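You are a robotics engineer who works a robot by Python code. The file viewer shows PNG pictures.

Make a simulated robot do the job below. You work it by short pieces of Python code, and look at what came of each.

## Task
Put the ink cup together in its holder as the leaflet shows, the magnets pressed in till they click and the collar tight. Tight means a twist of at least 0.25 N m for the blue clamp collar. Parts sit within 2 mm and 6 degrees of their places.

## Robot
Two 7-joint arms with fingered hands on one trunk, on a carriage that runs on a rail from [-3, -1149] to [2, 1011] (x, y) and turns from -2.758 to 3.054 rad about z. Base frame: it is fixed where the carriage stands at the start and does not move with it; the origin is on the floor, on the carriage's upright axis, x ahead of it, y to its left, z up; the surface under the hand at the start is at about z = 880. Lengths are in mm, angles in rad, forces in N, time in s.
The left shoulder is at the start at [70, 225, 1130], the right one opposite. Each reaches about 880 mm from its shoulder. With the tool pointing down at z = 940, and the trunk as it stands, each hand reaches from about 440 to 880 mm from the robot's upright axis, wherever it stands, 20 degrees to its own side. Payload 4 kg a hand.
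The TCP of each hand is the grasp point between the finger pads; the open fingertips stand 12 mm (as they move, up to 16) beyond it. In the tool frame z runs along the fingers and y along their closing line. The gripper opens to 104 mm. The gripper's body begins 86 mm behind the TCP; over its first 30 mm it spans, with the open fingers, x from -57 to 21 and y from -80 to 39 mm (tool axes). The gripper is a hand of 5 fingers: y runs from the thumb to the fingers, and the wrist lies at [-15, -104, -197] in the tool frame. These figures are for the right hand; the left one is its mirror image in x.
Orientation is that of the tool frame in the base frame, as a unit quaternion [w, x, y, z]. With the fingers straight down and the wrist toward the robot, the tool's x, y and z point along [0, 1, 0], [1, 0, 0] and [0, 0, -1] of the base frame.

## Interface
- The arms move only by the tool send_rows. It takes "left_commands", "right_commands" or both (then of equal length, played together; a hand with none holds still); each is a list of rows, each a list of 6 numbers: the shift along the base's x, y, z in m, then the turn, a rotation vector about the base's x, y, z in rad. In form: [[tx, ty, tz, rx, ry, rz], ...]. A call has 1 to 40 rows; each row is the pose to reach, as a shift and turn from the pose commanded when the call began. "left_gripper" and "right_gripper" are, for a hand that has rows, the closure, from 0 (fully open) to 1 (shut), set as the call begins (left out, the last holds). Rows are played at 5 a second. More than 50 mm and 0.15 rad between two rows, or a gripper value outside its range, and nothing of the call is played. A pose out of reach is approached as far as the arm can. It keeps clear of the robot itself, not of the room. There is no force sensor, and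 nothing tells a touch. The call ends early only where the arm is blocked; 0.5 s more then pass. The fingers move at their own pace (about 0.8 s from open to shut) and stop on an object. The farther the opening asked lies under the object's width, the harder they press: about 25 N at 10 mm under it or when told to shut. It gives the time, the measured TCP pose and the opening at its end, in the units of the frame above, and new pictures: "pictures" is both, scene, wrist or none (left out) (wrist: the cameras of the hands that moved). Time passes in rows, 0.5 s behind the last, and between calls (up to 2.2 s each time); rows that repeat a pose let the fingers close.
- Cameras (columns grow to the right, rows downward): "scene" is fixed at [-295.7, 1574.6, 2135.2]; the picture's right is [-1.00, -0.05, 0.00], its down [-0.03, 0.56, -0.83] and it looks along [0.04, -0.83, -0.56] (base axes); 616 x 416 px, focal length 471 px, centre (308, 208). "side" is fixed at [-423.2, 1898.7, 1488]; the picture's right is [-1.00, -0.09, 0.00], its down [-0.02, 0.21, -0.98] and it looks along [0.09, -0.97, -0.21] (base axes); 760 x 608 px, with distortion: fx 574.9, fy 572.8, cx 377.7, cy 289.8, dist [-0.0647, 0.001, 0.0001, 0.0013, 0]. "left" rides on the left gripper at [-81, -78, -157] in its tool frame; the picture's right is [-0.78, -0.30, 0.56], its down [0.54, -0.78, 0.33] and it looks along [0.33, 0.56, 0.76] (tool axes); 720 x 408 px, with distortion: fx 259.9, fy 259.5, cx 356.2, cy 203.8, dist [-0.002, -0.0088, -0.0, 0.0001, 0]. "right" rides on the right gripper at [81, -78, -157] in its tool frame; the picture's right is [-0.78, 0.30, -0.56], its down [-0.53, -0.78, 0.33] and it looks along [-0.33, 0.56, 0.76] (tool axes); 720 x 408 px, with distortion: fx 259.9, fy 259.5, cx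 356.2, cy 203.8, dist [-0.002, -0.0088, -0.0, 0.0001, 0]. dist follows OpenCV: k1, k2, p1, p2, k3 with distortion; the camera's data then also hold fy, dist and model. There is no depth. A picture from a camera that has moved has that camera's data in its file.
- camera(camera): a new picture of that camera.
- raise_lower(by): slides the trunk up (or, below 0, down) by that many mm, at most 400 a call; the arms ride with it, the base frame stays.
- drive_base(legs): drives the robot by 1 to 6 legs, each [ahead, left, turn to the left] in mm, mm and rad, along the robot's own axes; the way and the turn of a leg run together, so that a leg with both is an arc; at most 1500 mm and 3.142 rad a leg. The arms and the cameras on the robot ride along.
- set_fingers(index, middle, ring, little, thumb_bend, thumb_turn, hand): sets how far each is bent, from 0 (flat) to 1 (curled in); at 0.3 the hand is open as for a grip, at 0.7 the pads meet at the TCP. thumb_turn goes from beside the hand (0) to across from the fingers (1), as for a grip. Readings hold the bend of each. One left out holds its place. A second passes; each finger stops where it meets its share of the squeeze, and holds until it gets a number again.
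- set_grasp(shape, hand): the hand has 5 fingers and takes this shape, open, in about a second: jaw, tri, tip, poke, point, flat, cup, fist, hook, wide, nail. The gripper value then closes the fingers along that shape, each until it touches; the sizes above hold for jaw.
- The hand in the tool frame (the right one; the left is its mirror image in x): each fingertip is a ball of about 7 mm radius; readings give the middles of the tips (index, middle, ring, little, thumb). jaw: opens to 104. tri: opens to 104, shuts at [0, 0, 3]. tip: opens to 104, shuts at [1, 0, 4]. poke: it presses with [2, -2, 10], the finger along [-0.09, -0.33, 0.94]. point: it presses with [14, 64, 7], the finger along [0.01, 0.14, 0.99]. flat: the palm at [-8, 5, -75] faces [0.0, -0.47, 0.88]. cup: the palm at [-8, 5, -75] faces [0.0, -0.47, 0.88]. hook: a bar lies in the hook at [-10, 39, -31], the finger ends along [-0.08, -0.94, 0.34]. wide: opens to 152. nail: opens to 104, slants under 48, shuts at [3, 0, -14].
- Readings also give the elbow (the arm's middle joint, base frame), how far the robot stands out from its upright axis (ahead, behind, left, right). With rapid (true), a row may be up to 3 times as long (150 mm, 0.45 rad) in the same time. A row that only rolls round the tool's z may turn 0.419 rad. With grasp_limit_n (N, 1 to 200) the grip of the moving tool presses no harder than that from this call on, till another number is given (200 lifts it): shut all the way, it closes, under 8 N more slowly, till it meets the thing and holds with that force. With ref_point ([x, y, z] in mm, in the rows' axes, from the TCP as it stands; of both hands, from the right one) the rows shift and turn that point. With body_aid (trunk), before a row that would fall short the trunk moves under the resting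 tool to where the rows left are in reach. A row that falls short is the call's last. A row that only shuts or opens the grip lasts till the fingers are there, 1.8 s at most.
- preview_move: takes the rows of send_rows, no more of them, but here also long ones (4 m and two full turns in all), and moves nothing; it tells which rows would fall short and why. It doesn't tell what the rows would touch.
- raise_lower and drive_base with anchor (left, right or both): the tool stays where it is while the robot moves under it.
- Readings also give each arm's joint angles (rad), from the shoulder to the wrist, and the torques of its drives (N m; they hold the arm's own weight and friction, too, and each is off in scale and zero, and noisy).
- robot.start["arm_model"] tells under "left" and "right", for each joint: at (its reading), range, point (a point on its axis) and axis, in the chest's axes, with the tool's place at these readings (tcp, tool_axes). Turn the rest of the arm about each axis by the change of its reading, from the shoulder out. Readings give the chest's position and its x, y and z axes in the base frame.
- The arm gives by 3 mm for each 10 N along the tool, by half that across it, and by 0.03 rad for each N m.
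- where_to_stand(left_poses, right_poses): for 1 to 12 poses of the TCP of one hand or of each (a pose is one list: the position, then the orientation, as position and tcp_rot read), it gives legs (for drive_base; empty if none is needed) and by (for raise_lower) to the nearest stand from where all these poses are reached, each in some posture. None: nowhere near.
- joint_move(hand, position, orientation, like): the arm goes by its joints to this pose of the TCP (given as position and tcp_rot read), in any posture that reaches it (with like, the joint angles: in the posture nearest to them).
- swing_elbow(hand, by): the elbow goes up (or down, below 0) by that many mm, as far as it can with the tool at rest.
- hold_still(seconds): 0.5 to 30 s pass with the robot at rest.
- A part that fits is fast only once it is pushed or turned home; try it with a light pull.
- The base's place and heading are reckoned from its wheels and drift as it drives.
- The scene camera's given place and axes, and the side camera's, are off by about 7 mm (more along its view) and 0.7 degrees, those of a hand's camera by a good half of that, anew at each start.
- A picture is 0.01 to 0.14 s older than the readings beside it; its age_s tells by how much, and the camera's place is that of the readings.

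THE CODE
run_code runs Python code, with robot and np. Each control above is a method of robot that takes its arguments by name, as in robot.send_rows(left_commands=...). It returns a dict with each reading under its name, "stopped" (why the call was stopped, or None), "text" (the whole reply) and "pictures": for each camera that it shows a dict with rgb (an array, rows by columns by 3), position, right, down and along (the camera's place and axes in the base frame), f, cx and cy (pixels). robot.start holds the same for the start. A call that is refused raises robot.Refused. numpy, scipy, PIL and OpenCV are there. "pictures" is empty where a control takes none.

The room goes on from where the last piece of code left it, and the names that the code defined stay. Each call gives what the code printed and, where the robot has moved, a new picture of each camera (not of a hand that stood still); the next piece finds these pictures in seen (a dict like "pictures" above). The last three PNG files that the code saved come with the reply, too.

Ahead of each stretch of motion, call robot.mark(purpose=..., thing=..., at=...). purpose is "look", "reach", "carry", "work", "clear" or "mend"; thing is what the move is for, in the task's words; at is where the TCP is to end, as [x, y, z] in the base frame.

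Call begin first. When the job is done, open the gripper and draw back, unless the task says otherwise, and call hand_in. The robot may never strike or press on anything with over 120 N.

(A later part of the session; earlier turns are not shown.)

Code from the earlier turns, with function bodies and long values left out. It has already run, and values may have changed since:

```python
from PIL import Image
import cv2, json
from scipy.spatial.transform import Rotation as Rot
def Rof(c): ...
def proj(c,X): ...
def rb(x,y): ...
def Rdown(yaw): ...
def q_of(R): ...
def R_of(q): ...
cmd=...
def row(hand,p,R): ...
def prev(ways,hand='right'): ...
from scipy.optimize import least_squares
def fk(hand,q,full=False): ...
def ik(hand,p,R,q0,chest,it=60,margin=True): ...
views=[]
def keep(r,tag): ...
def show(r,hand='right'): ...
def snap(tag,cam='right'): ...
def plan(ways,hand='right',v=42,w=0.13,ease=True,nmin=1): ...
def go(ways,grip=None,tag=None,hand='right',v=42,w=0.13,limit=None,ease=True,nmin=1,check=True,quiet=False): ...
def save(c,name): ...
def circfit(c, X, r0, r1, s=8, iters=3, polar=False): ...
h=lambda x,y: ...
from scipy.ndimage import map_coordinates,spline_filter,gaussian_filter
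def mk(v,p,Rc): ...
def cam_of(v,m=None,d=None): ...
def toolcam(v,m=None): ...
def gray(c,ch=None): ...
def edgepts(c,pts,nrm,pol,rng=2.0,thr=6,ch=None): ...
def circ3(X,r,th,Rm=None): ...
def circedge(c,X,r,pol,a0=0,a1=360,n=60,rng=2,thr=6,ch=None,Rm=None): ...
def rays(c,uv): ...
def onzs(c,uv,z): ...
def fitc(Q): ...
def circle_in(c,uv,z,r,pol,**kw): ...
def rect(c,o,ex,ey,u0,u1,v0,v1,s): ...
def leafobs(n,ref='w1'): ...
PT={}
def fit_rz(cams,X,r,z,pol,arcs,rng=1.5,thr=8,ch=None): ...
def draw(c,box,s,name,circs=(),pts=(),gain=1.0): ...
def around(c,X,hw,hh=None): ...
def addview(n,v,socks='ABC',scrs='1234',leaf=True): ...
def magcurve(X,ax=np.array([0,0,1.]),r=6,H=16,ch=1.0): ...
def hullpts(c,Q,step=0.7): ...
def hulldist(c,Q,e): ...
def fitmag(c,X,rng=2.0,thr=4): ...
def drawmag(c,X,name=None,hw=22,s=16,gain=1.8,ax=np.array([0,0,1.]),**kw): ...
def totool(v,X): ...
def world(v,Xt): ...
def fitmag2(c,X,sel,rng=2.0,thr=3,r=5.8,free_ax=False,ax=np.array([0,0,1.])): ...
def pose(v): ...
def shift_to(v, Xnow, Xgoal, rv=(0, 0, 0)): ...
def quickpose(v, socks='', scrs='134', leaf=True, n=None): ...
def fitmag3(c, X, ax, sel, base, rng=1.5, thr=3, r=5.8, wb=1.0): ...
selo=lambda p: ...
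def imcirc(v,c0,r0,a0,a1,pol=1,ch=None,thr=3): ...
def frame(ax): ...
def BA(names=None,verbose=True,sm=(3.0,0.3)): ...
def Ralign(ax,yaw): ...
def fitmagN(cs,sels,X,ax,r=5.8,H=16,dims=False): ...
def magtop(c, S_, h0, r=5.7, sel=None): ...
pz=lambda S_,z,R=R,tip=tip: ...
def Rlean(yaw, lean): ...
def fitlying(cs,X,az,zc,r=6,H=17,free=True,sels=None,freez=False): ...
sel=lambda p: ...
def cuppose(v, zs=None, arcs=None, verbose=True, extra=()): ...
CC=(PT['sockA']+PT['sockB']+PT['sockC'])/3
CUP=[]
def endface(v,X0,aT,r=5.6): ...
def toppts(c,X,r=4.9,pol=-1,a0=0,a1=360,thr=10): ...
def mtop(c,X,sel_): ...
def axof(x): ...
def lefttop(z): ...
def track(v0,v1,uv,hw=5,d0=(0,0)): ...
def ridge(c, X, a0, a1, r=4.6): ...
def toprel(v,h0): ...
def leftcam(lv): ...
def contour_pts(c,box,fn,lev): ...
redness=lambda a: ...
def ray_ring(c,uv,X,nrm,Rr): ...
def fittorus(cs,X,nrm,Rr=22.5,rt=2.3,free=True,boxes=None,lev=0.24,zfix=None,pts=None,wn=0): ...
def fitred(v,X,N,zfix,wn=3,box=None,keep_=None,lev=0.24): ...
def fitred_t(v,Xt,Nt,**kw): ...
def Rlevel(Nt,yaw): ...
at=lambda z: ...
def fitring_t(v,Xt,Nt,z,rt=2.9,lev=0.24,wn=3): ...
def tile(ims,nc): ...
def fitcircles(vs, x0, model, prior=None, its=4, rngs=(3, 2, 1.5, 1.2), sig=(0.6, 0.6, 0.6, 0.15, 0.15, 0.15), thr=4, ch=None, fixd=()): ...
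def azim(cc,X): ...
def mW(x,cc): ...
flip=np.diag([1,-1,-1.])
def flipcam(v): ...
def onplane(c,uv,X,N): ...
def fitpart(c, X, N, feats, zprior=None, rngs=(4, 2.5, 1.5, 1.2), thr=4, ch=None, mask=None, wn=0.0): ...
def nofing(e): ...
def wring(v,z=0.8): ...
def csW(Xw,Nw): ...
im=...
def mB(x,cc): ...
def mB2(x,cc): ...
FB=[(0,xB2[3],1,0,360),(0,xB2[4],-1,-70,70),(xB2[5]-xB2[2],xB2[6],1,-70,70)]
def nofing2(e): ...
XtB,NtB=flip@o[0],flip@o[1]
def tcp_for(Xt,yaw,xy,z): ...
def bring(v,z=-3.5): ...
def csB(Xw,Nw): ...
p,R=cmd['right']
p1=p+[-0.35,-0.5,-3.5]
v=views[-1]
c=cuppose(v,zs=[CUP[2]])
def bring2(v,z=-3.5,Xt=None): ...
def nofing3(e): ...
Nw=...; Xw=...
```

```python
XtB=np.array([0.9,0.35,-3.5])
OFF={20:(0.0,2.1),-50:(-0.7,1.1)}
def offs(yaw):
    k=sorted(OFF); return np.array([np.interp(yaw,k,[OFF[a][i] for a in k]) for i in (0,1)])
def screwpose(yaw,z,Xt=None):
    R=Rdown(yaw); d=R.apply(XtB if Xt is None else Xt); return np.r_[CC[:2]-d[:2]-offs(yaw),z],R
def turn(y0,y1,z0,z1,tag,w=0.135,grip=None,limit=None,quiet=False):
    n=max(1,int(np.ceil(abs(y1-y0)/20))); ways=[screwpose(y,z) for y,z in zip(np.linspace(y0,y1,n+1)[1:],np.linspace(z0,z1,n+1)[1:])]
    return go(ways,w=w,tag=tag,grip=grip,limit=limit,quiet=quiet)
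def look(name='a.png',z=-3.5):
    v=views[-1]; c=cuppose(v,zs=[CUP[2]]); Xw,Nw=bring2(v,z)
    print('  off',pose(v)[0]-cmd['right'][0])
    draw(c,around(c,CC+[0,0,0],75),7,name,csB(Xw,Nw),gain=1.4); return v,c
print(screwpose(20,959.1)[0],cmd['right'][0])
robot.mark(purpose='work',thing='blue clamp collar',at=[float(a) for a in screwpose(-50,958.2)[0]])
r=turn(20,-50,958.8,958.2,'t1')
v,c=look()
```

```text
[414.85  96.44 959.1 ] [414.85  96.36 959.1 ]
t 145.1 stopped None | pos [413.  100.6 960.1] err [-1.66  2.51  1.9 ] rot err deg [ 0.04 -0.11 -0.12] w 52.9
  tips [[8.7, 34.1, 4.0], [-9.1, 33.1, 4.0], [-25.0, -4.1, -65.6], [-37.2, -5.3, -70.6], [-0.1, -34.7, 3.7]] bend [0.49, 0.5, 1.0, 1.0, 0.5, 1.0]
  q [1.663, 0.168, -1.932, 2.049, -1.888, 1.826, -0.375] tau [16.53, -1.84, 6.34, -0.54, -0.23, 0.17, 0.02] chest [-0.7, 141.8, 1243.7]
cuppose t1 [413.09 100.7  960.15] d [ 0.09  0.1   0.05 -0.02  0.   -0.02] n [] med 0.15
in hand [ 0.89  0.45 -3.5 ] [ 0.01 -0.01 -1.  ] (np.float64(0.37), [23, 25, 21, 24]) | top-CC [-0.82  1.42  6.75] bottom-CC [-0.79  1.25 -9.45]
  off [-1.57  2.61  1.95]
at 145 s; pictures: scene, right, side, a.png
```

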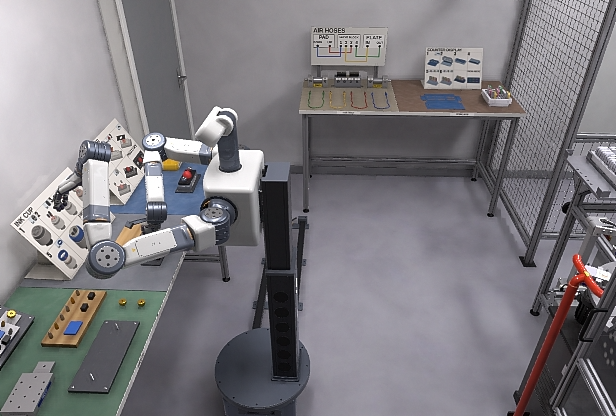

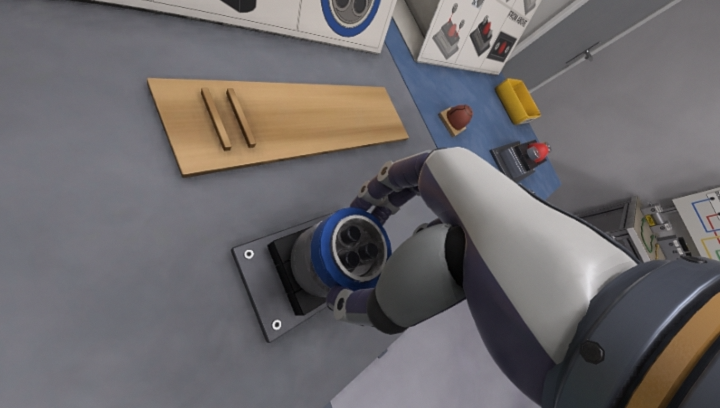

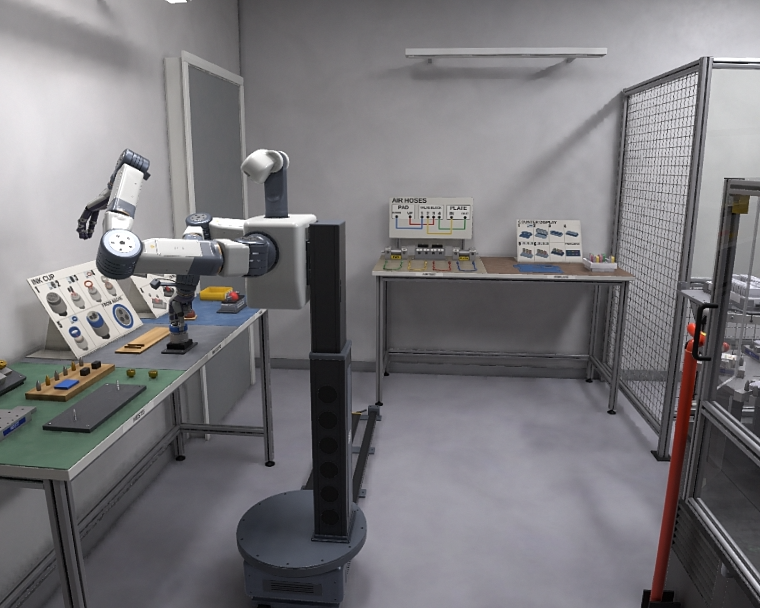

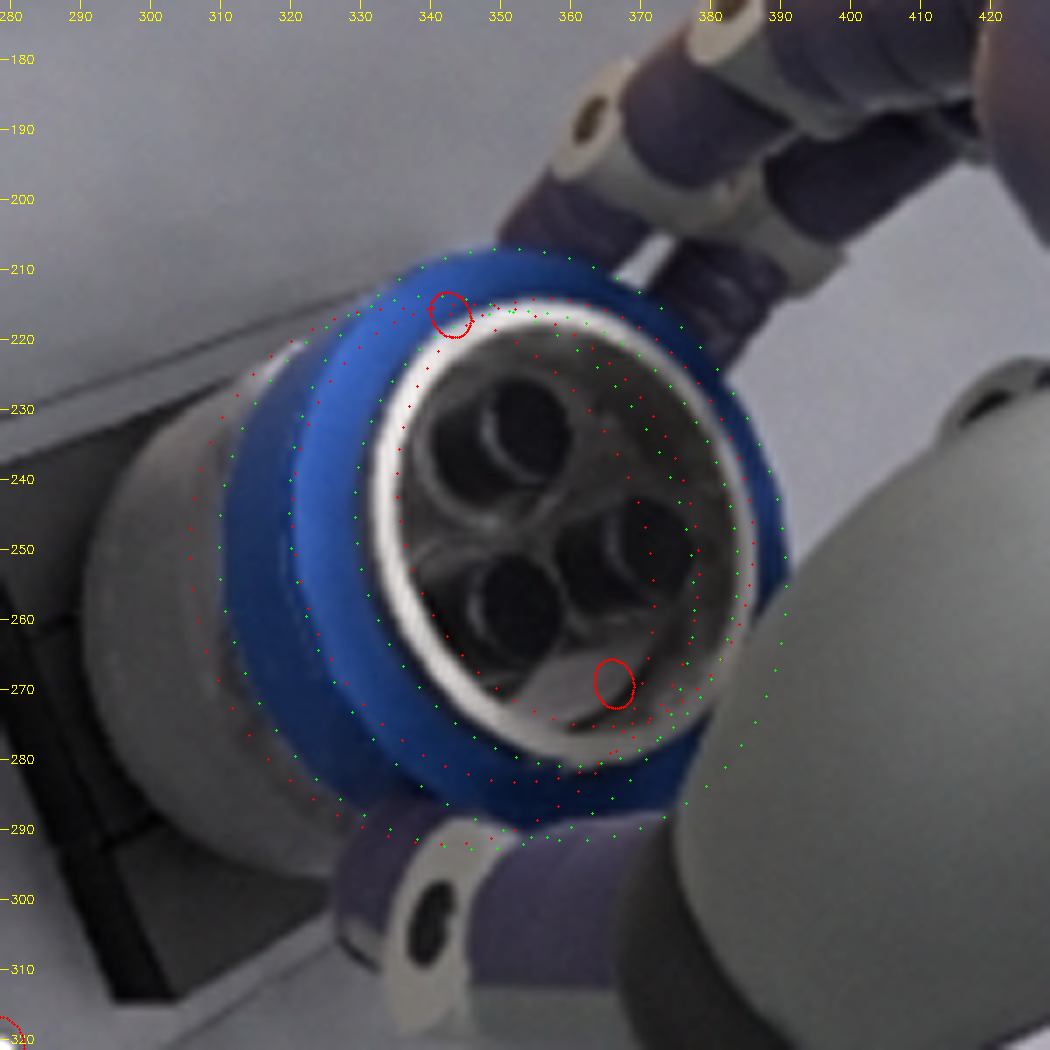

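```python
def screwpose_fit(v,verbose=True):
    # coarse search for the screw heads, then the fine pose
    c=cam_of(v,None,np.zeros(6)); g=gray(c); ob=[]
    th=np.linspace(0,2*np.pi,24,endpoint=False)
    for k in '1234':
        X=PT['scr'+k]; u=proj(c,X)[0]
        if not(12<u[0]<708 and 12<u[1]<396): continue
        ring=proj(c,circ3(X,2.7,th))-u; out=proj(c,circ3(X,4.8,th))-u; best=(-1e9,None)
        for dx in np.arange(-5,5.1,.25):
            for dy in np.arange(-5,5.1,.25):
                q=u+[dx,dy]; s=lambda P:map_coordinates(g,[P[:,1],P[:,0]],order=1)
                a=s(q+ring); sc=np.percentile(a,25)-max(np.percentile(s(q+out),60),s(q[None])[0])+0.2*(a.mean()-s(q[None])[0])
                if sc>best[0]: best=(sc,q)
        if best[0]>22: ob.append((X,best[1],k,round(best[0])))
    def f(d):
        c=cam_of(v,None,d); c0=cam_of(v,np.zeros(6),d)
        return np.concatenate([(proj(c,X)[0]-q)/0.2 for X,q,*_ in ob]+[d/[.7,.7,.55,.12,.12,.12],(c0['position']-v['position'])/1.0,np.degrees(Rot.from_matrix(Rof(c0).T@Rof(v)).as_rotvec())/0.2])
    o=least_squares(f,np.zeros(6),loss='soft_l1',f_scale=2); v['d']=o.x
    if verbose: print('screws',[(k,s) for _,_,k,s in ob],'tcp',pose(v)[0],'d',o.x)
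    return cam_of(v)
def stack(v,c=None,h0=4.0,mask=nofing3,verbose=True):
    # white ring top (held at its known height) and the collar below it on one axis
    c=c or cam_of(v); x=np.r_[CC[:2],h0]; ZT=CC[2]+11.3
    az=azim(c,CC)
    for rg in (3,2,1.5,1.2):
        Pw=np.r_[x[:2],ZT]; Pb=np.r_[x[:2],ZT-x[2]]
        F=[('w',0,22.6,-1,az+70,az+290,[1,0,0]),('w',0,20.18,1,az-180,az+180,[1,0,0]),('b',0,29.63,-1,az-75,az+75,[-.7,0,.7]),('b',0,29.8,-1,az+75,az+285,[-.7,0,.7]),('b',-16.3,29.4,-1,az-70,az+70,[-.7,0,.7])]
        E=[]
        for k,dz,r_,pol,a0,a1,ch in F:
            e=circedge(c,(Pw if k=='w' else Pb)+[0,0,dz],r_,pol,a0,a1,n=int((a1-a0)/5),rng=rg,thr=4,ch=ch)
            E.append(e[mask(e)] if mask is not None and len(e) else e)
        def f(x): return np.concatenate([(np.linalg.norm(onzs(c,e,ZT+dz-(x[2] if k=='b' else 0))[:,:2]-x[:2],axis=1)-r_)/0.3 for (k,dz,r_,*_),e in zip(F,E) if len(e)>2])
        o=least_squares(f,x,loss='cauchy',f_scale=1.0); x=o.x
    if verbose: print('stack',v['tag'],'axis-CC',x[:2]-CC[:2],'collar below ring top',x[2].round(2),np.median(np.abs(o.fun)).round(2),[len(e) for e in E])
    return x
T={w['tag']:w for w in views}
for t,h in (('k6',1),('k7',3.6),('t1',4.5)):
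    w=T[t]; c=screwpose_fit(w); x=stack(w,c,h); bring2(w)
def look(name='a.png',h0=4.5,mask=nofing3):
    v=views[-1]; c=screwpose_fit(v); x=stack(v,c,h0,mask); print('  off',pose(v)[0]-cmd['right'][0])
    Pw=np.r_[x[:2],CC[2]+11.3]; Pb=Pw-[0,0,x[2]]
    draw(c,around(c,CC+[0,0,-10],80),6,name,[(Pw,21.4,(255,0,0)),(Pb,29.7),(Pb-[0,0,16.3],29.5),(CC+[0,0,-18.08],29.82,(255,255,0))]+[(PT['scr'+k],3.55,(255,0,0)) for k in '1234'],gain=1.4); return v,c,x
v,c,x=look()
```

```text
screws [('1', 73), ('3', 99), ('4', 142)] tcp [414.87  98.99 963.66] d [ 0.47 -0.21 -0.04  0.    0.09  0.04]
stack k6 axis-CC [0.43 0.76] collar below ring top 1.39 0.5 [35, 60, 23, 25, 21]
in hand [ 0.92  0.33 -3.5 ] [-0.01 -0.01 -1.  ] (np.float64(0.24), [23, 25, 20, 24]) | top-CC [-0.02  0.47 10.25] bottom-CC [ 0.1   0.64 -5.95]
screws [('1', 71), ('3', 106), ('4', 146)] tcp [414.69  98.49 961.01] d [-0.21  0.89 -0.49  0.02 -0.    0.06]
stack k7 axis-CC [0.03 0.29] collar below ring top 3.57 0.73 [30, 59, 23, 25, 20]
in hand [ 0.89  0.28 -3.5 ] [ 0.   -0.01 -1.  ] (np.float64(0.26), [23, 25, 20, 24]) | top-CC [-0.25 -0.07  7.6 ] bottom-CC [ 0.04 -0.05 -8.6 ]
screws [('1', 142), ('4', 151)] tcp [414.27  99.41 960.02] d [ 1.27 -1.19 -0.08 -0.09 -0.06 -0.01]
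stack t1 axis-CC [0.42 0.98] collar below ring top 3.37 0.61 [33, 61, 23, 25, 21]
in hand [ 0.89  0.45 -3.5 ] [ 0.01 -0.01 -1.  ] (np.float64(0.37), [23, 25, 21, 24]) | top-CC [0.35 0.13 6.62] bottom-CC [ 0.4  -0.06 -9.58]
screws [('1', 142), ('4', 151)] tcp [414.27  99.41 960.02] d [ 1.27 -1.19 -0.08 -0.09 -0.06 -0.01]
stack t1 axis-CC [0.42 0.98] collar below ring top 3.37 0.61 [33, 61, 23, 25, 21]
  off [-0.39  1.32  1.82]
at 145 s; pictures: a.png
```

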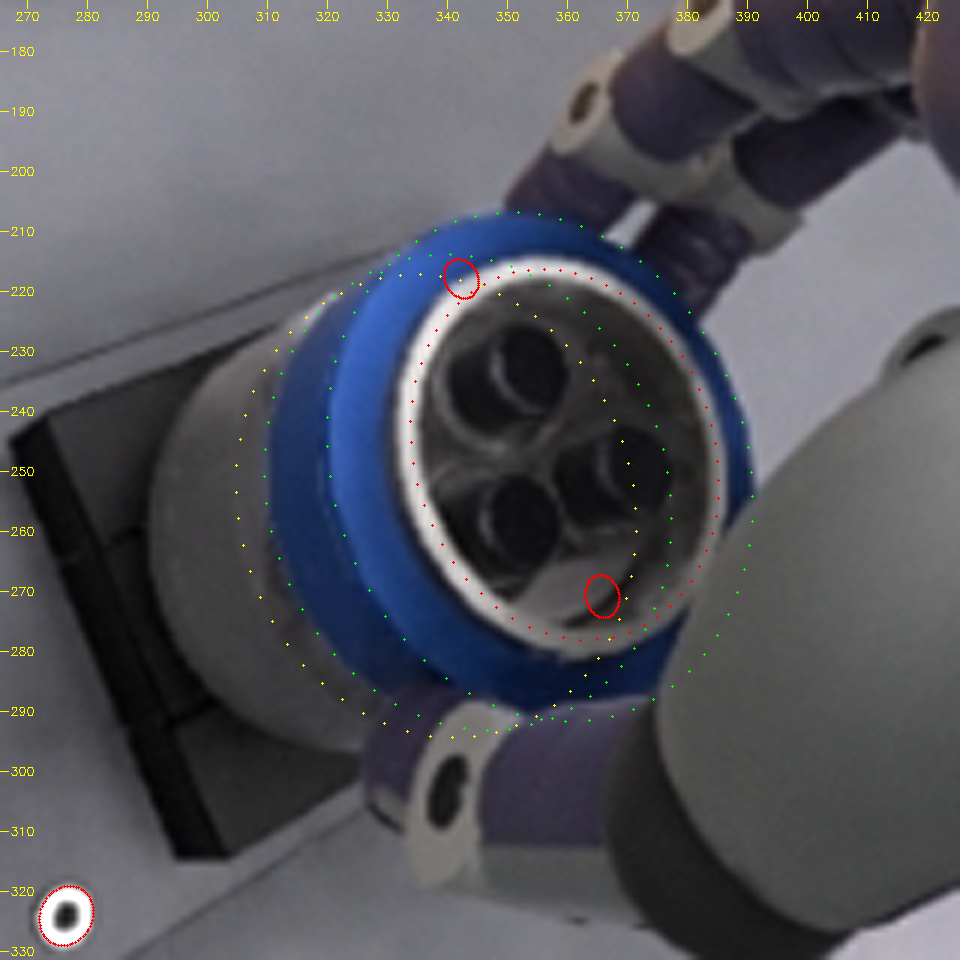

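```python
OFF[-50]=(-0.45,1.3); OFF[-135]=(-0.5,1.0)
robot.mark(purpose='work',thing='blue clamp collar',at=[float(a) for a in screwpose(-135,957.4)[0]])
r=turn(-50,-135,958.2,957.4,'t2')
v,c,x=look(); bring2(v)
```

```text
t 147.8 stopped None | pos [414.3 101.2 959.5] err [-0.68  1.81  2.1 ] rot err deg [-0.04 -0.11 -0.18] w 52.8
  tips [[7.8, 34.1, 4.1], [-7.9, 33.0, 2.7], [-25.0, -4.1, -65.6], [-37.2, -5.3, -70.6], [-0.7, -35.3, 3.5]] bend [0.5, 0.5, 1.0, 1.0, 0.5, 1.0]
  q [1.639, 0.134, -1.918, 1.567, -1.133, 1.768, 0.599] tau [17.81, -1.16, 6.68, -1.24, 0.51, 0.38, 0.06] chest [-0.4, 141.5, 1245.7]
screws [('1', 152), ('2', 143), ('3', 68)] tcp [413.91 100.48 959.3 ] d [-0.39 -0.72 -0.2  -0.1  -0.07  0.11]
stack t2 axis-CC [0.42 0.82] collar below ring top 3.62 0.44 [32, 60, 12, 25, 20]
  off [-1.07  1.1   1.9 ]
in hand [ 0.6   0.03 -3.5 ] [ 0.01 -0.02 -1.  ] (np.float64(0.39), [13, 25, 21, 24]) | top-CC [-0.57  0.54  5.9 ] bottom-CC [ -0.83   0.4  -10.3 ]
at 148 s; pictures: scene, right, side, a.png
```

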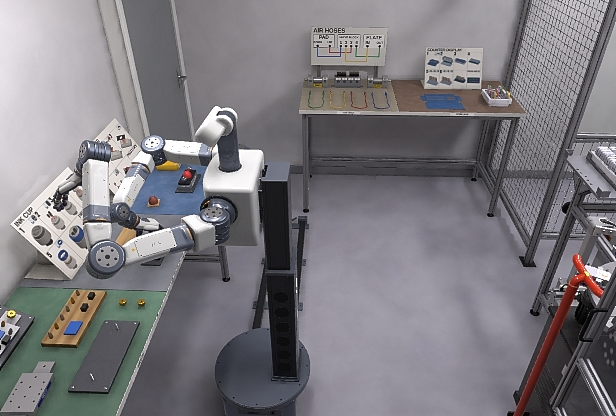

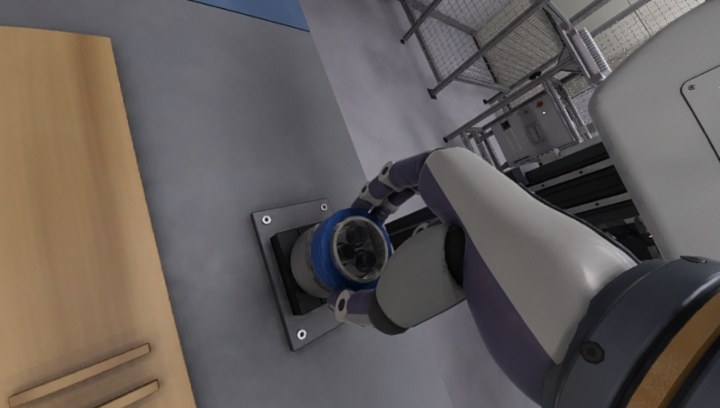

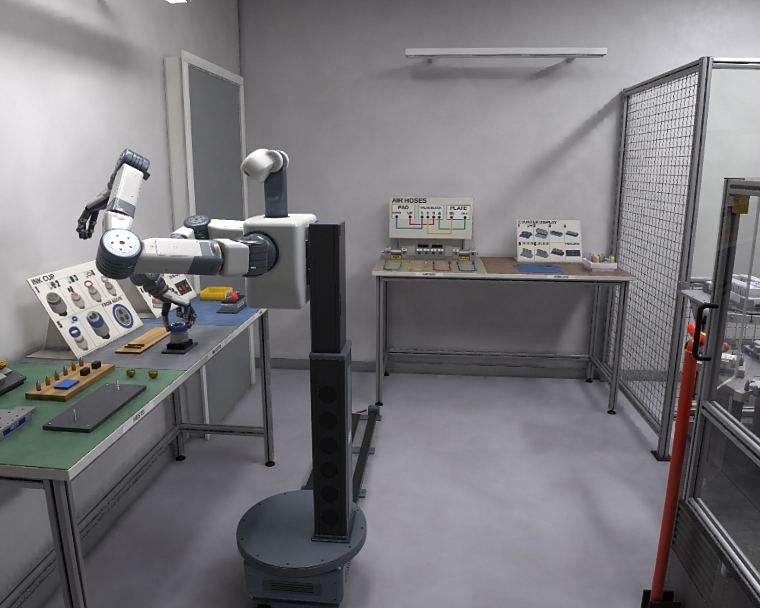

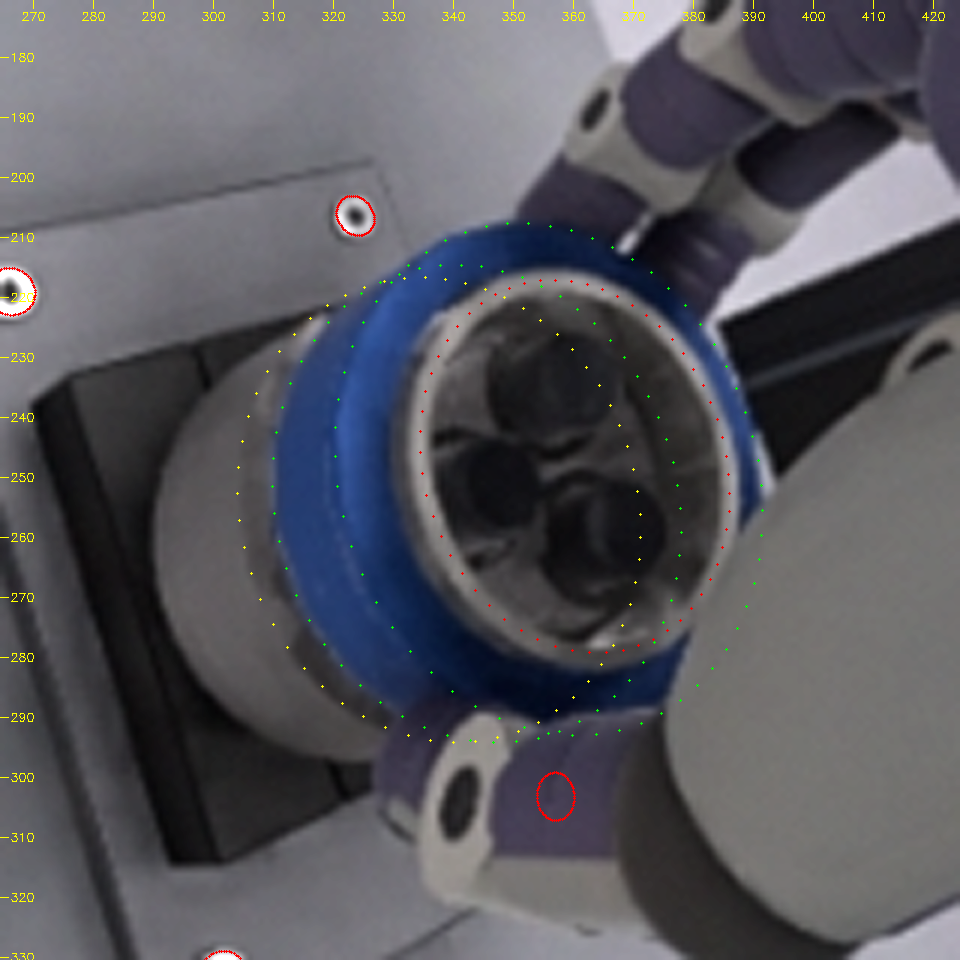

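```python
OFF[-135]=(-0.6,1.2); OFF[-215]=(-0.6,1.0)
robot.mark(purpose='work',thing='blue clamp collar',at=[float(a) for a in screwpose(-215,956.9)[0]])
r=turn(-135,-215,957.4,956.9,'t3')
v,c,x=look(); bring2(v)
```

```text
t 150.7 stopped None | pos [416.  101.3 958.5] err [-0.27  2.26  1.6 ] rot err deg [-0.    0.26 -0.23] w 52.8
  tips [[10.1, 34.2, 3.8], [-9.1, 32.9, 3.2], [-25.0, -4.1, -65.6], [-37.2, -5.3, -70.6], [-1.2, -33.8, 3.0]] bend [0.49, 0.5, 1.0, 1.0, 0.5, 1.0]
  q [1.621, 0.478, -1.908, 1.682, -0.873, 1.178, 1.562] tau [18.54, -1.13, 7.05, 0.12, 0.62, -0.06, -0.01] chest [0.3, 142.1, 1246.8]
screws [('2', 103), ('3', 125)] tcp [415.16 100.97 958.59] d [-0.84 -0.33  0.09 -0.06  0.01  0.03]
stack t3 axis-CC [0.28 0.62] collar below ring top 4.59 0.41 [32, 60, 22, 25, 20]
  off [-1.11  1.93  1.69]
in hand [ 0.37  0.41 -3.5 ] [ 0.01 -0.01 -1.  ] (np.float64(0.4), [23, 25, 21, 24]) | top-CC [-0.24  1.4   5.19] bottom-CC [ -0.38   1.65 -11.01]
at 151 s; pictures: scene, right, side, a.png
```

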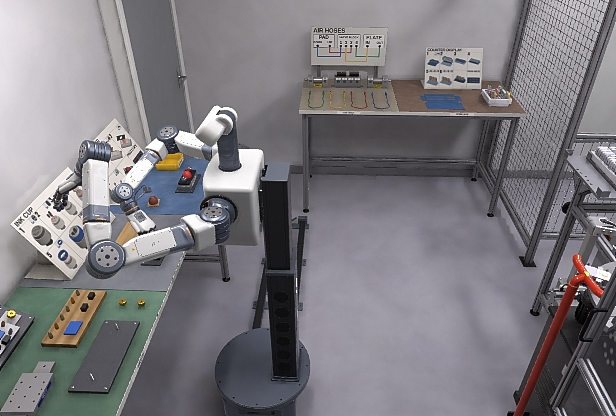

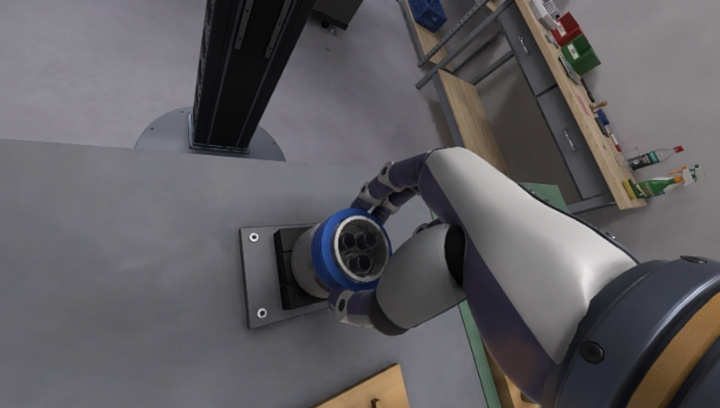

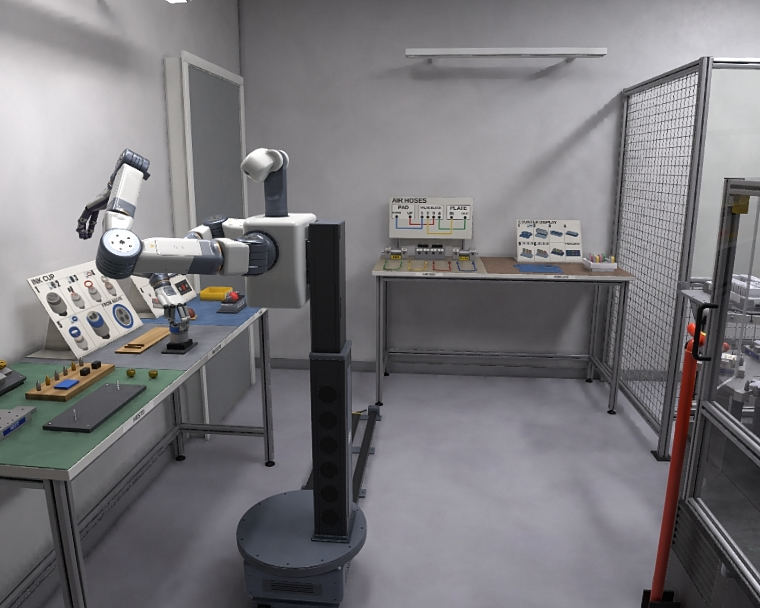

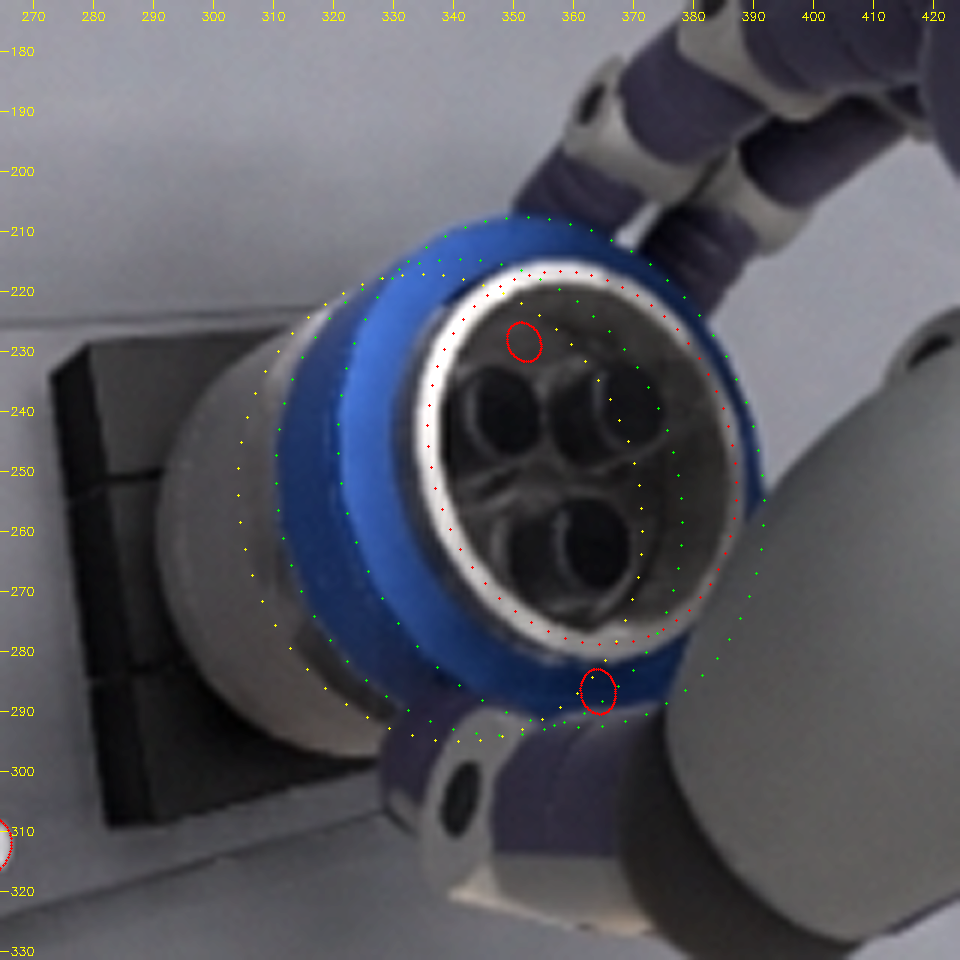

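```python
XtB=np.array([0.5,0.4,-4.0]); AX=CC[:2]+[0.15,0.35]
OFF={20:(0.0,2.1),-50:(-0.45,1.3),-135:(-0.9,1.1),-215:(-1.0,1.7)}
def screwpose(yaw,z,Xt=None):
    R=Rdown(yaw); d=R.apply(XtB if Xt is None else Xt); return np.r_[AX-d[:2]-offs(yaw),z],R
def rollback(y0,y1,z,tag,grip=0.2,step=14.5):
    p0,_=cmd['right']; p1,R1=screwpose(y1,z); pm=(p0+p1)/2
    n=int(np.ceil((y1-y0-13)/step)); ys=np.linspace(y0+7,y1-6,n+1)
    W=[(p0,y0),(pm,ys[0])]+[(pm,y) for y in ys[1:]]+[(p1,y1)]
    # rotation vectors about z, continued beyond half a turn
    rows=[[float(a) for a in np.r_[(p-p0)/1000,0,0,np.radians(y-y0)]] for p,y in W]
    pr=robot.preview_move(right_commands=rows)
    if 'every row is in reach' not in pr['text']: raise RuntimeError(pr['text'])
    r=robot.send_rows(right_commands=rows,right_gripper=grip,pictures='wrist')
    cmd['right']=(p1,R1); keep(r,tag); show(r)
    if r['stopped']: print(r['text'])
    return r
robot.mark(purpose='reach',thing='blue clamp collar',at=[float(a) for a in screwpose(20,957.2)[0]])
r=rollback(-215,20,957.2,'u1')
v,c,x=look(mask=None)
```

```text
t 155.7 stopped None | pos [415.6  97.1 959.7] err [ 0.78 -0.05  2.5 ] rot err deg [-0.16 -0.03 -0.05] w 82.7
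  tips [[8.9, 47.4, 4.3], [-9.2, 47.6, 3.8], [-24.6, -7.4, -54.7], [-36.7, -7.9, -62.3], [-0.4, -50.1, 3.5]] bend [0.38, 0.38, 0.95, 0.96, 0.39, 0.99]
  q [1.908, 0.436, -2.241, 2.334, -2.457, 1.066, -1.255] tau [15.09, -2.05, 5.71, -0.76, -0.62, -0.06, 0.04] chest [-0.9, 141.4, 1243.4]
screws [('1', 65), ('4', 146)] tcp [414.62  98.13 959.12] d [-0.98  1.03 -0.58 -0.01  0.01  0.03]
stack u1 axis-CC [0.29 0.4 ] collar below ring top 4.49 0.68 [44, 70, 30, 32, 27]
  off [-0.2   0.99  1.92]
at 156 s; pictures: scene, right, side, a.png
```

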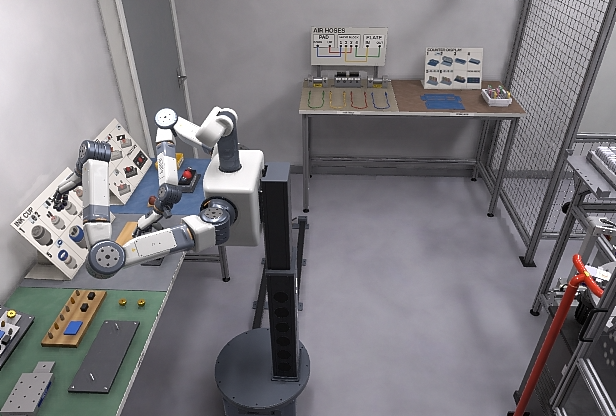

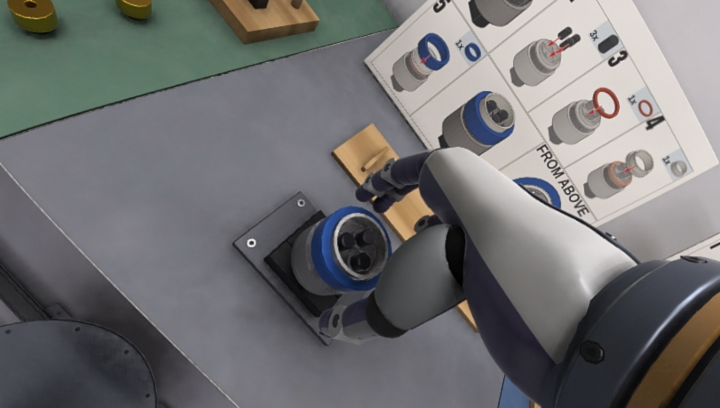

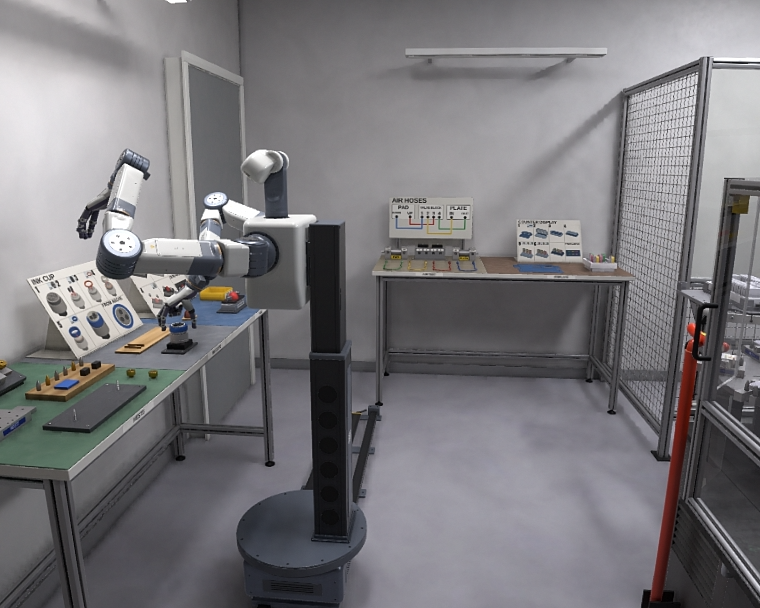

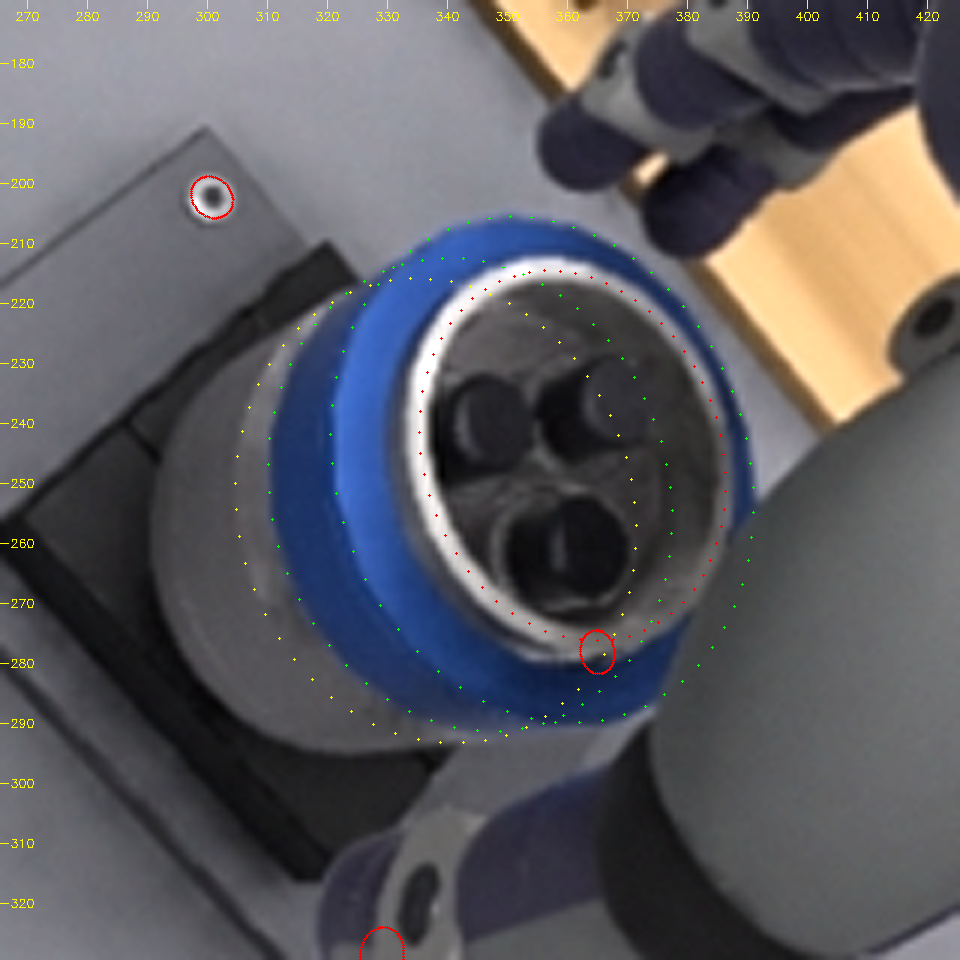

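```python
LP=np.array([PT[k] for k in PT if k[0]=='L']); print(len(LP))
m_=LP.mean(0); U,S,Vt=np.linalg.svd(LP-m_); nL=Vt[2]*np.sign(-Vt[2][0]); print(m_,nL,S)
ex=np.cross([0,0,1.],nL); ex/=np.linalg.norm(ex); ey=np.cross(nL,ex); print(ex,ey)
def rect(c,u0,u1,w0,w1,s):
    us=np.arange(u0,u1,1/s); ws=np.arange(w1,w0,-1/s); W_,U_=np.meshgrid(ws,us,indexing='ij')
    X=m_+U_.ravel()[:,None]*ex+W_.ravel()[:,None]*ey
    uv=proj(c,X).reshape(*U_.shape,2).astype(np.float32); return cv2.remap(np.asarray(c['rgb']).astype(np.uint8),uv[...,0],uv[...,1],cv2.INTER_CUBIC)
ims=[rect(cam_of(T[t]),-220,220,-140,140,1.6) for t in ['g1','m1d','s1' if 's1' in T else 'raised','f2']]
Image.fromarray(tile(ims,2)).save('a.png')
```

```text
78
[ 766.44   45.01 1022.35] [-0.88 -0.01  0.48] [888.44 352.12  60.25]
[ 0.01 -1.    0.  ] [0.48 0.   0.88]
at 156 s; pictures: a.png
```

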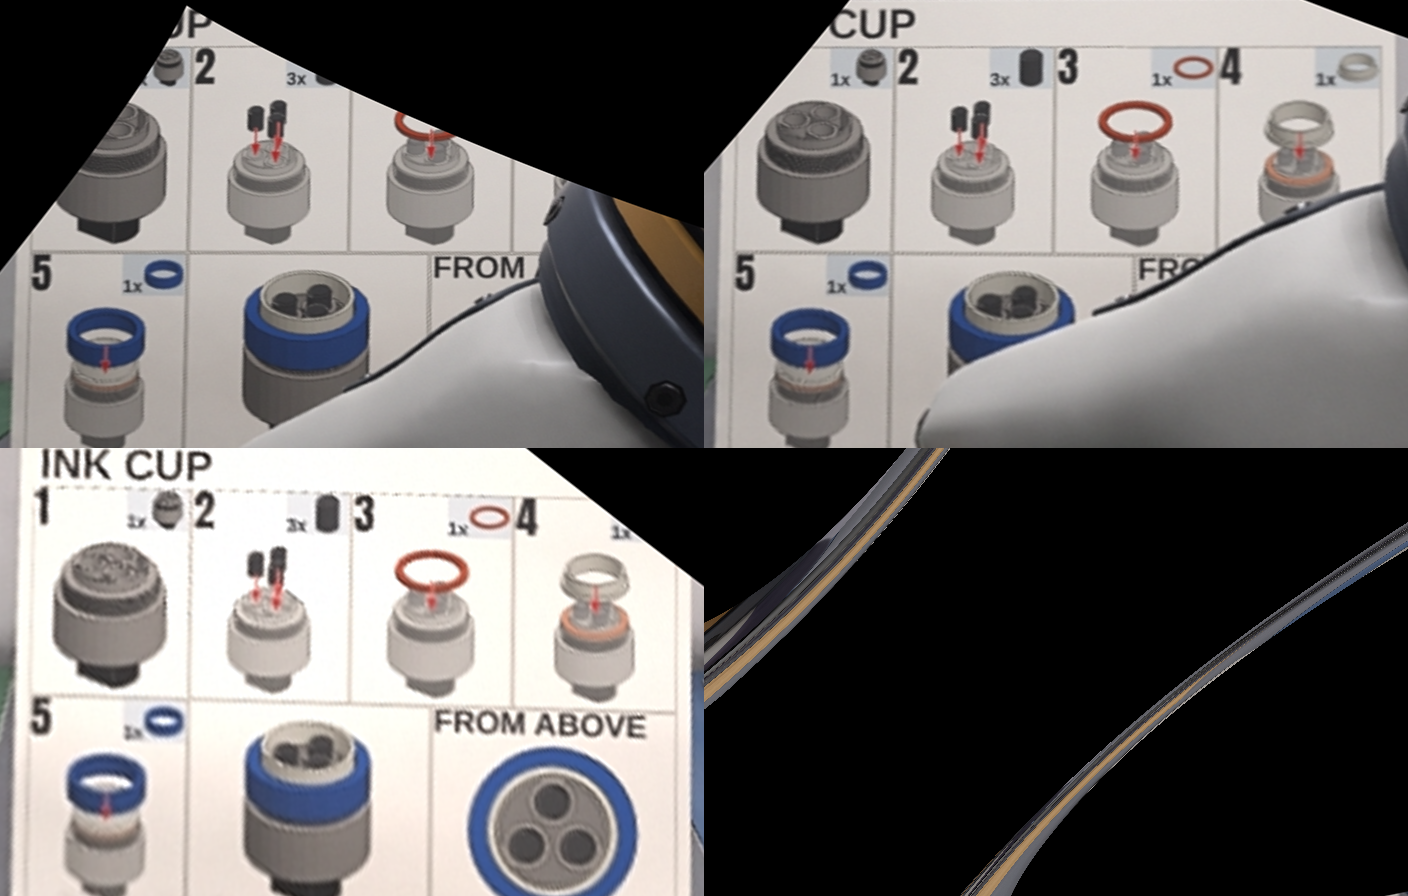

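```python
ims=[rect(cam_of(T[t]),-80,25,-140,-20,7) for t in ['g1','u1']]
im=tile(ims,2)
for y in range(0,840,40): cv2.putText(im,str(y),(2,y+4),0,0.4,(255,0,0),1); cv2.line(im,(30,y),(40,y),(255,0,0),1)
Image.fromarray(im).save('a.png')
```

```text
Traceback (most recent call last):
  File "code120", line 1, in <module>
    ims=[rect(cam_of(T[t]),-80,25,-140,-20,7) for t in ['g1','u1']]
                     ~^^^
KeyError: 'u1'
at 156 s; pictures: none, as the robot has not moved
```

```python
T={w['tag']:w for w in views}
ims=[rect(cam_of(T[t]),-80,25,-140,-20,7) for t in ['g1','u1']]
im=tile(ims,2)
for y in range(0,840,40): cv2.putText(im,str(y),(2,y+4),0,0.4,(255,0,0),1); cv2.line(im,(30,y),(40,y),(255,0,0),1)
Image.fromarray(im).save('a.png')
```

```text
at 156 s; pictures: a.png
```

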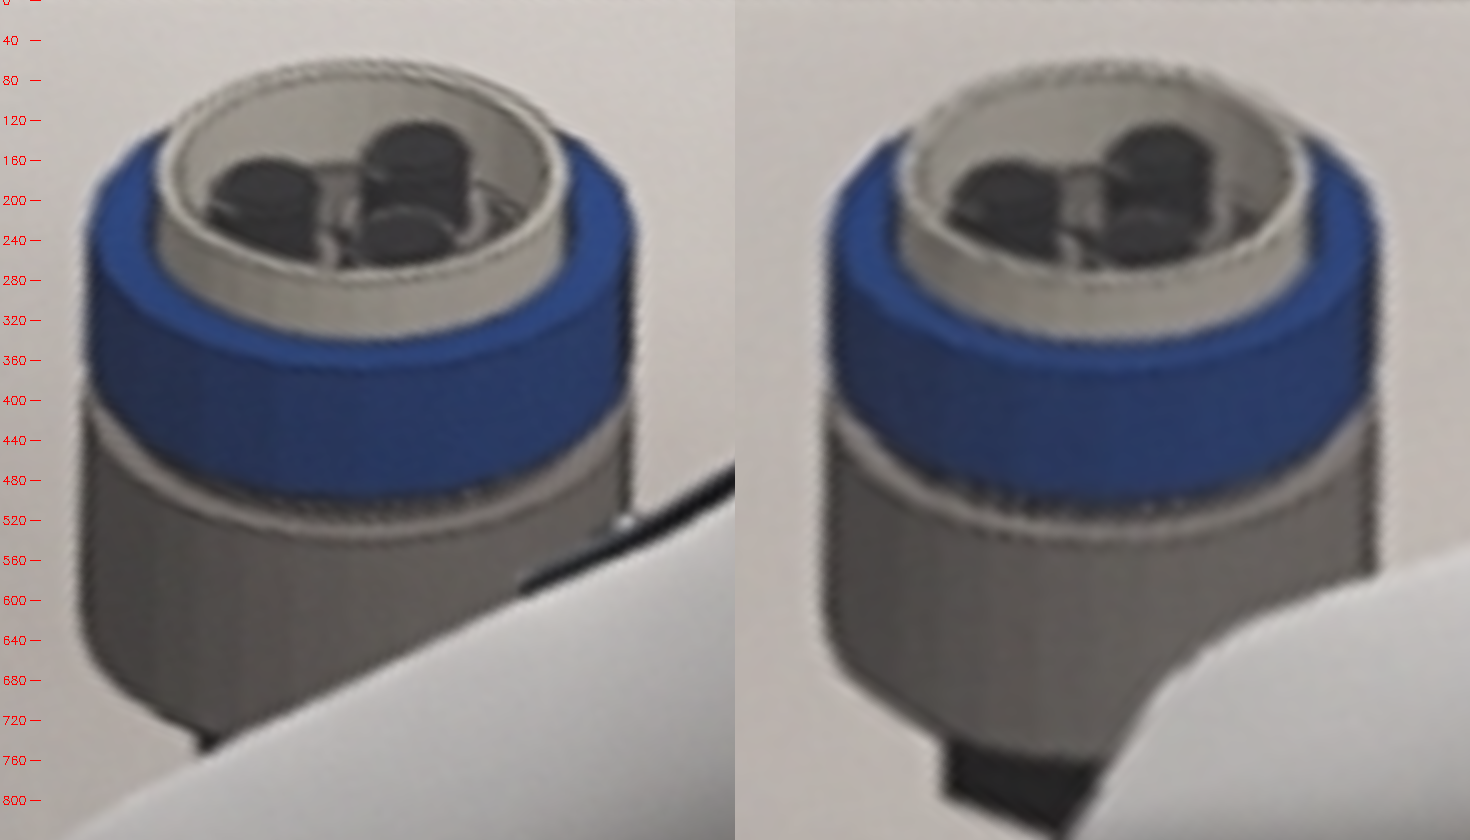

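```python
def regrip(y,z,dy=(0,0),limit=10):
    p,R=screwpose(y,z)
    return go([(p+[dy[0],dy[1],0],R)],grip=1.0,limit=limit,nmin=3,quiet=True)
robot.mark(purpose='work',thing='blue clamp collar',at=[float(a) for a in screwpose(-215,955.8)[0]])
r=regrip(20,957.2,(0.1,0.7)); print(r['right_gripper_width'],r['right_fingertips'])
assert r['right_gripper_width']<56
r=turn(20,-215,956.9,955.8,'t4')
v,c,x=look(h0=5.5); bring2(v,-4.5)
```

```text
52.7 [[9.3, 34.4, 4.2], [-8.8, 34.2, 4.0], [-24.8, -7.4, -63.0], [-36.3, -7.5, -67.6], [0.7, -35.4, 2.6]]
Traceback (most recent call last):
  File "code122", line 7, in <module>
    r=turn(20,-215,956.9,955.8,'t4')
  File "code114", line 9, in turn
    return go(ways,w=w,tag=tag,grip=grip,limit=limit,quiet=quiet)
  File "code8", line 28, in go
    if 'every row is in reach' not in pr['text']: raise RuntimeError(pr['text'])
                                                  ^^^^^^^^^^^^^^^^^^^^^^^^^^^^^^
RuntimeError: right hand would fall short: row 25, 26, 27, 28, 29, 30, 31, 32 (row 25: joint 3, 7 at its end (1 is at the shoulder); short by 1.0 mm and 2.007 rad; another posture of the arm reaches the last pose; with body_aid the robot looks for a place from which the rows are in reach)
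right fingertips at the last pose, as now bent (base frame): [[383.0, 112.0, 953.0], [394.0, 127.0, 953.0], [436.0, 117.0, 1020.0], [443.0, 125.0, 1025.0], [444.0, 80.0, 954.0]]
at 158 s; pictures: scene, right, side
```

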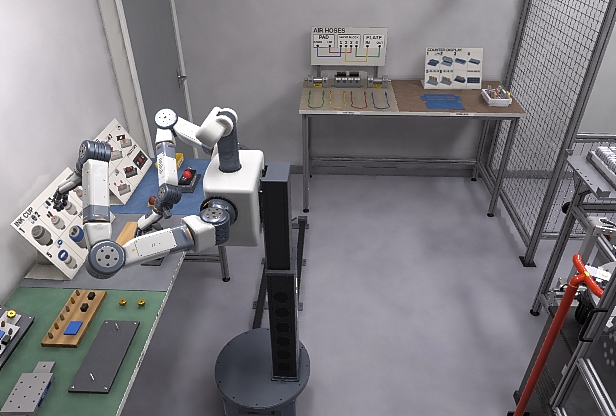

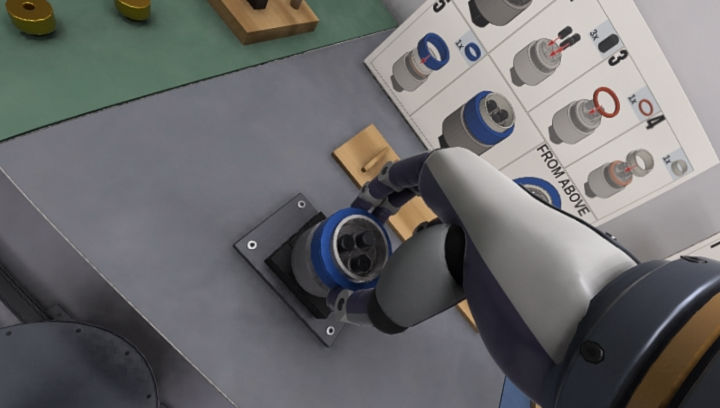

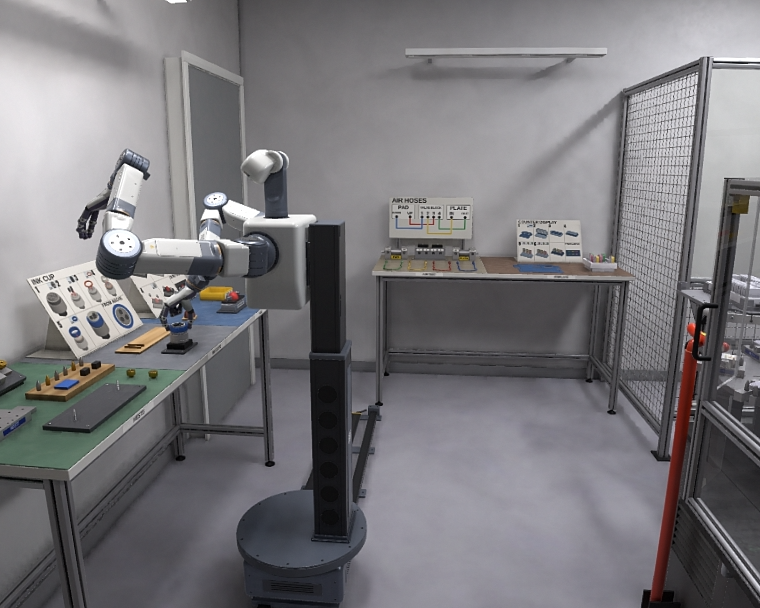

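```python
def turn(y0,y1,z0,z1,tag,step=7.8,grip=None,limit=None,hold=0):
    p0,R0=cmd['right']; n=int(np.ceil(abs(y1-y0)/step))+1
    wts=np.ones(n)
    if n>=4: wts[0]=0.55; wts[-1]=0.45
    s=np.cumsum(wts)/wts.sum(); rows=[]
    for a in list(s)+[1.0]*hold:
        y=y0+(y1-y0)*a; p,R=screwpose(y,z0+(z1-z0)*a); rows.append([float(b) for b in np.r_[(p-p0)/1000,0,0,np.radians(y-y0)]])
    pr=robot.preview_move(right_commands=rows)
    if 'every row is in reach' not in pr['text']: raise RuntimeError(pr['text'])
    kw={}
    if grip is not None: kw['right_gripper']=grip
    if limit is not None: kw['grasp_limit_n']=limit
    r=robot.send_rows(right_commands=rows,pictures='wrist',**kw)
    cmd['right']=(p,R); keep(r,tag); show(r)
    if r['stopped']: print(r['text'])
    return r
r=turn(20,-215,956.9,955.8,'t4')
v,c,x=look(h0=5.5); bring2(v,-4.5)
```

```text
t 164.6 stopped None | pos [415.5 100.7 958.8] err [-1.14  2.37  3.  ] rot err deg [-0.21  0.15  0.03] w 52.3
  tips [[9.3, 34.4, 4.2], [-8.8, 34.2, 4.0], [-24.7, -4.9, -66.2], [-36.3, -5.4, -70.4], [1.0, -33.7, 2.8]] bend [0.49, 0.5, 1.0, 1.0, 0.5, 1.0]
  q [1.597, 0.483, -1.878, 1.682, -0.901, 1.199, 1.576] tau [18.7, -1.63, 6.98, -0.02, 0.66, 0.29, 0.06] chest [0.9, 142.2, 1245.9]
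screws [('2', 132), ('3', 128)] tcp [415.64 100.35 957.98] d [ 0.14 -0.35 -0.82 -0.01 -0.02  0.07]
stack t4 axis-CC [0.3  0.12] collar below ring top 6.1 0.73 [31, 59, 23, 17, 20]
  off [-0.99  2.02  2.18]
in hand [ 1.11 -0.08 -4.5 ] [ 0.02 -0.02 -1.  ] (np.float64(0.38), [23, 20, 20, 24]) | top-CC [ 0.22 -0.09  5.58] bottom-CC [  0.12   0.2  -10.62]
at 165 s; pictures: scene, right, side, a.png
```

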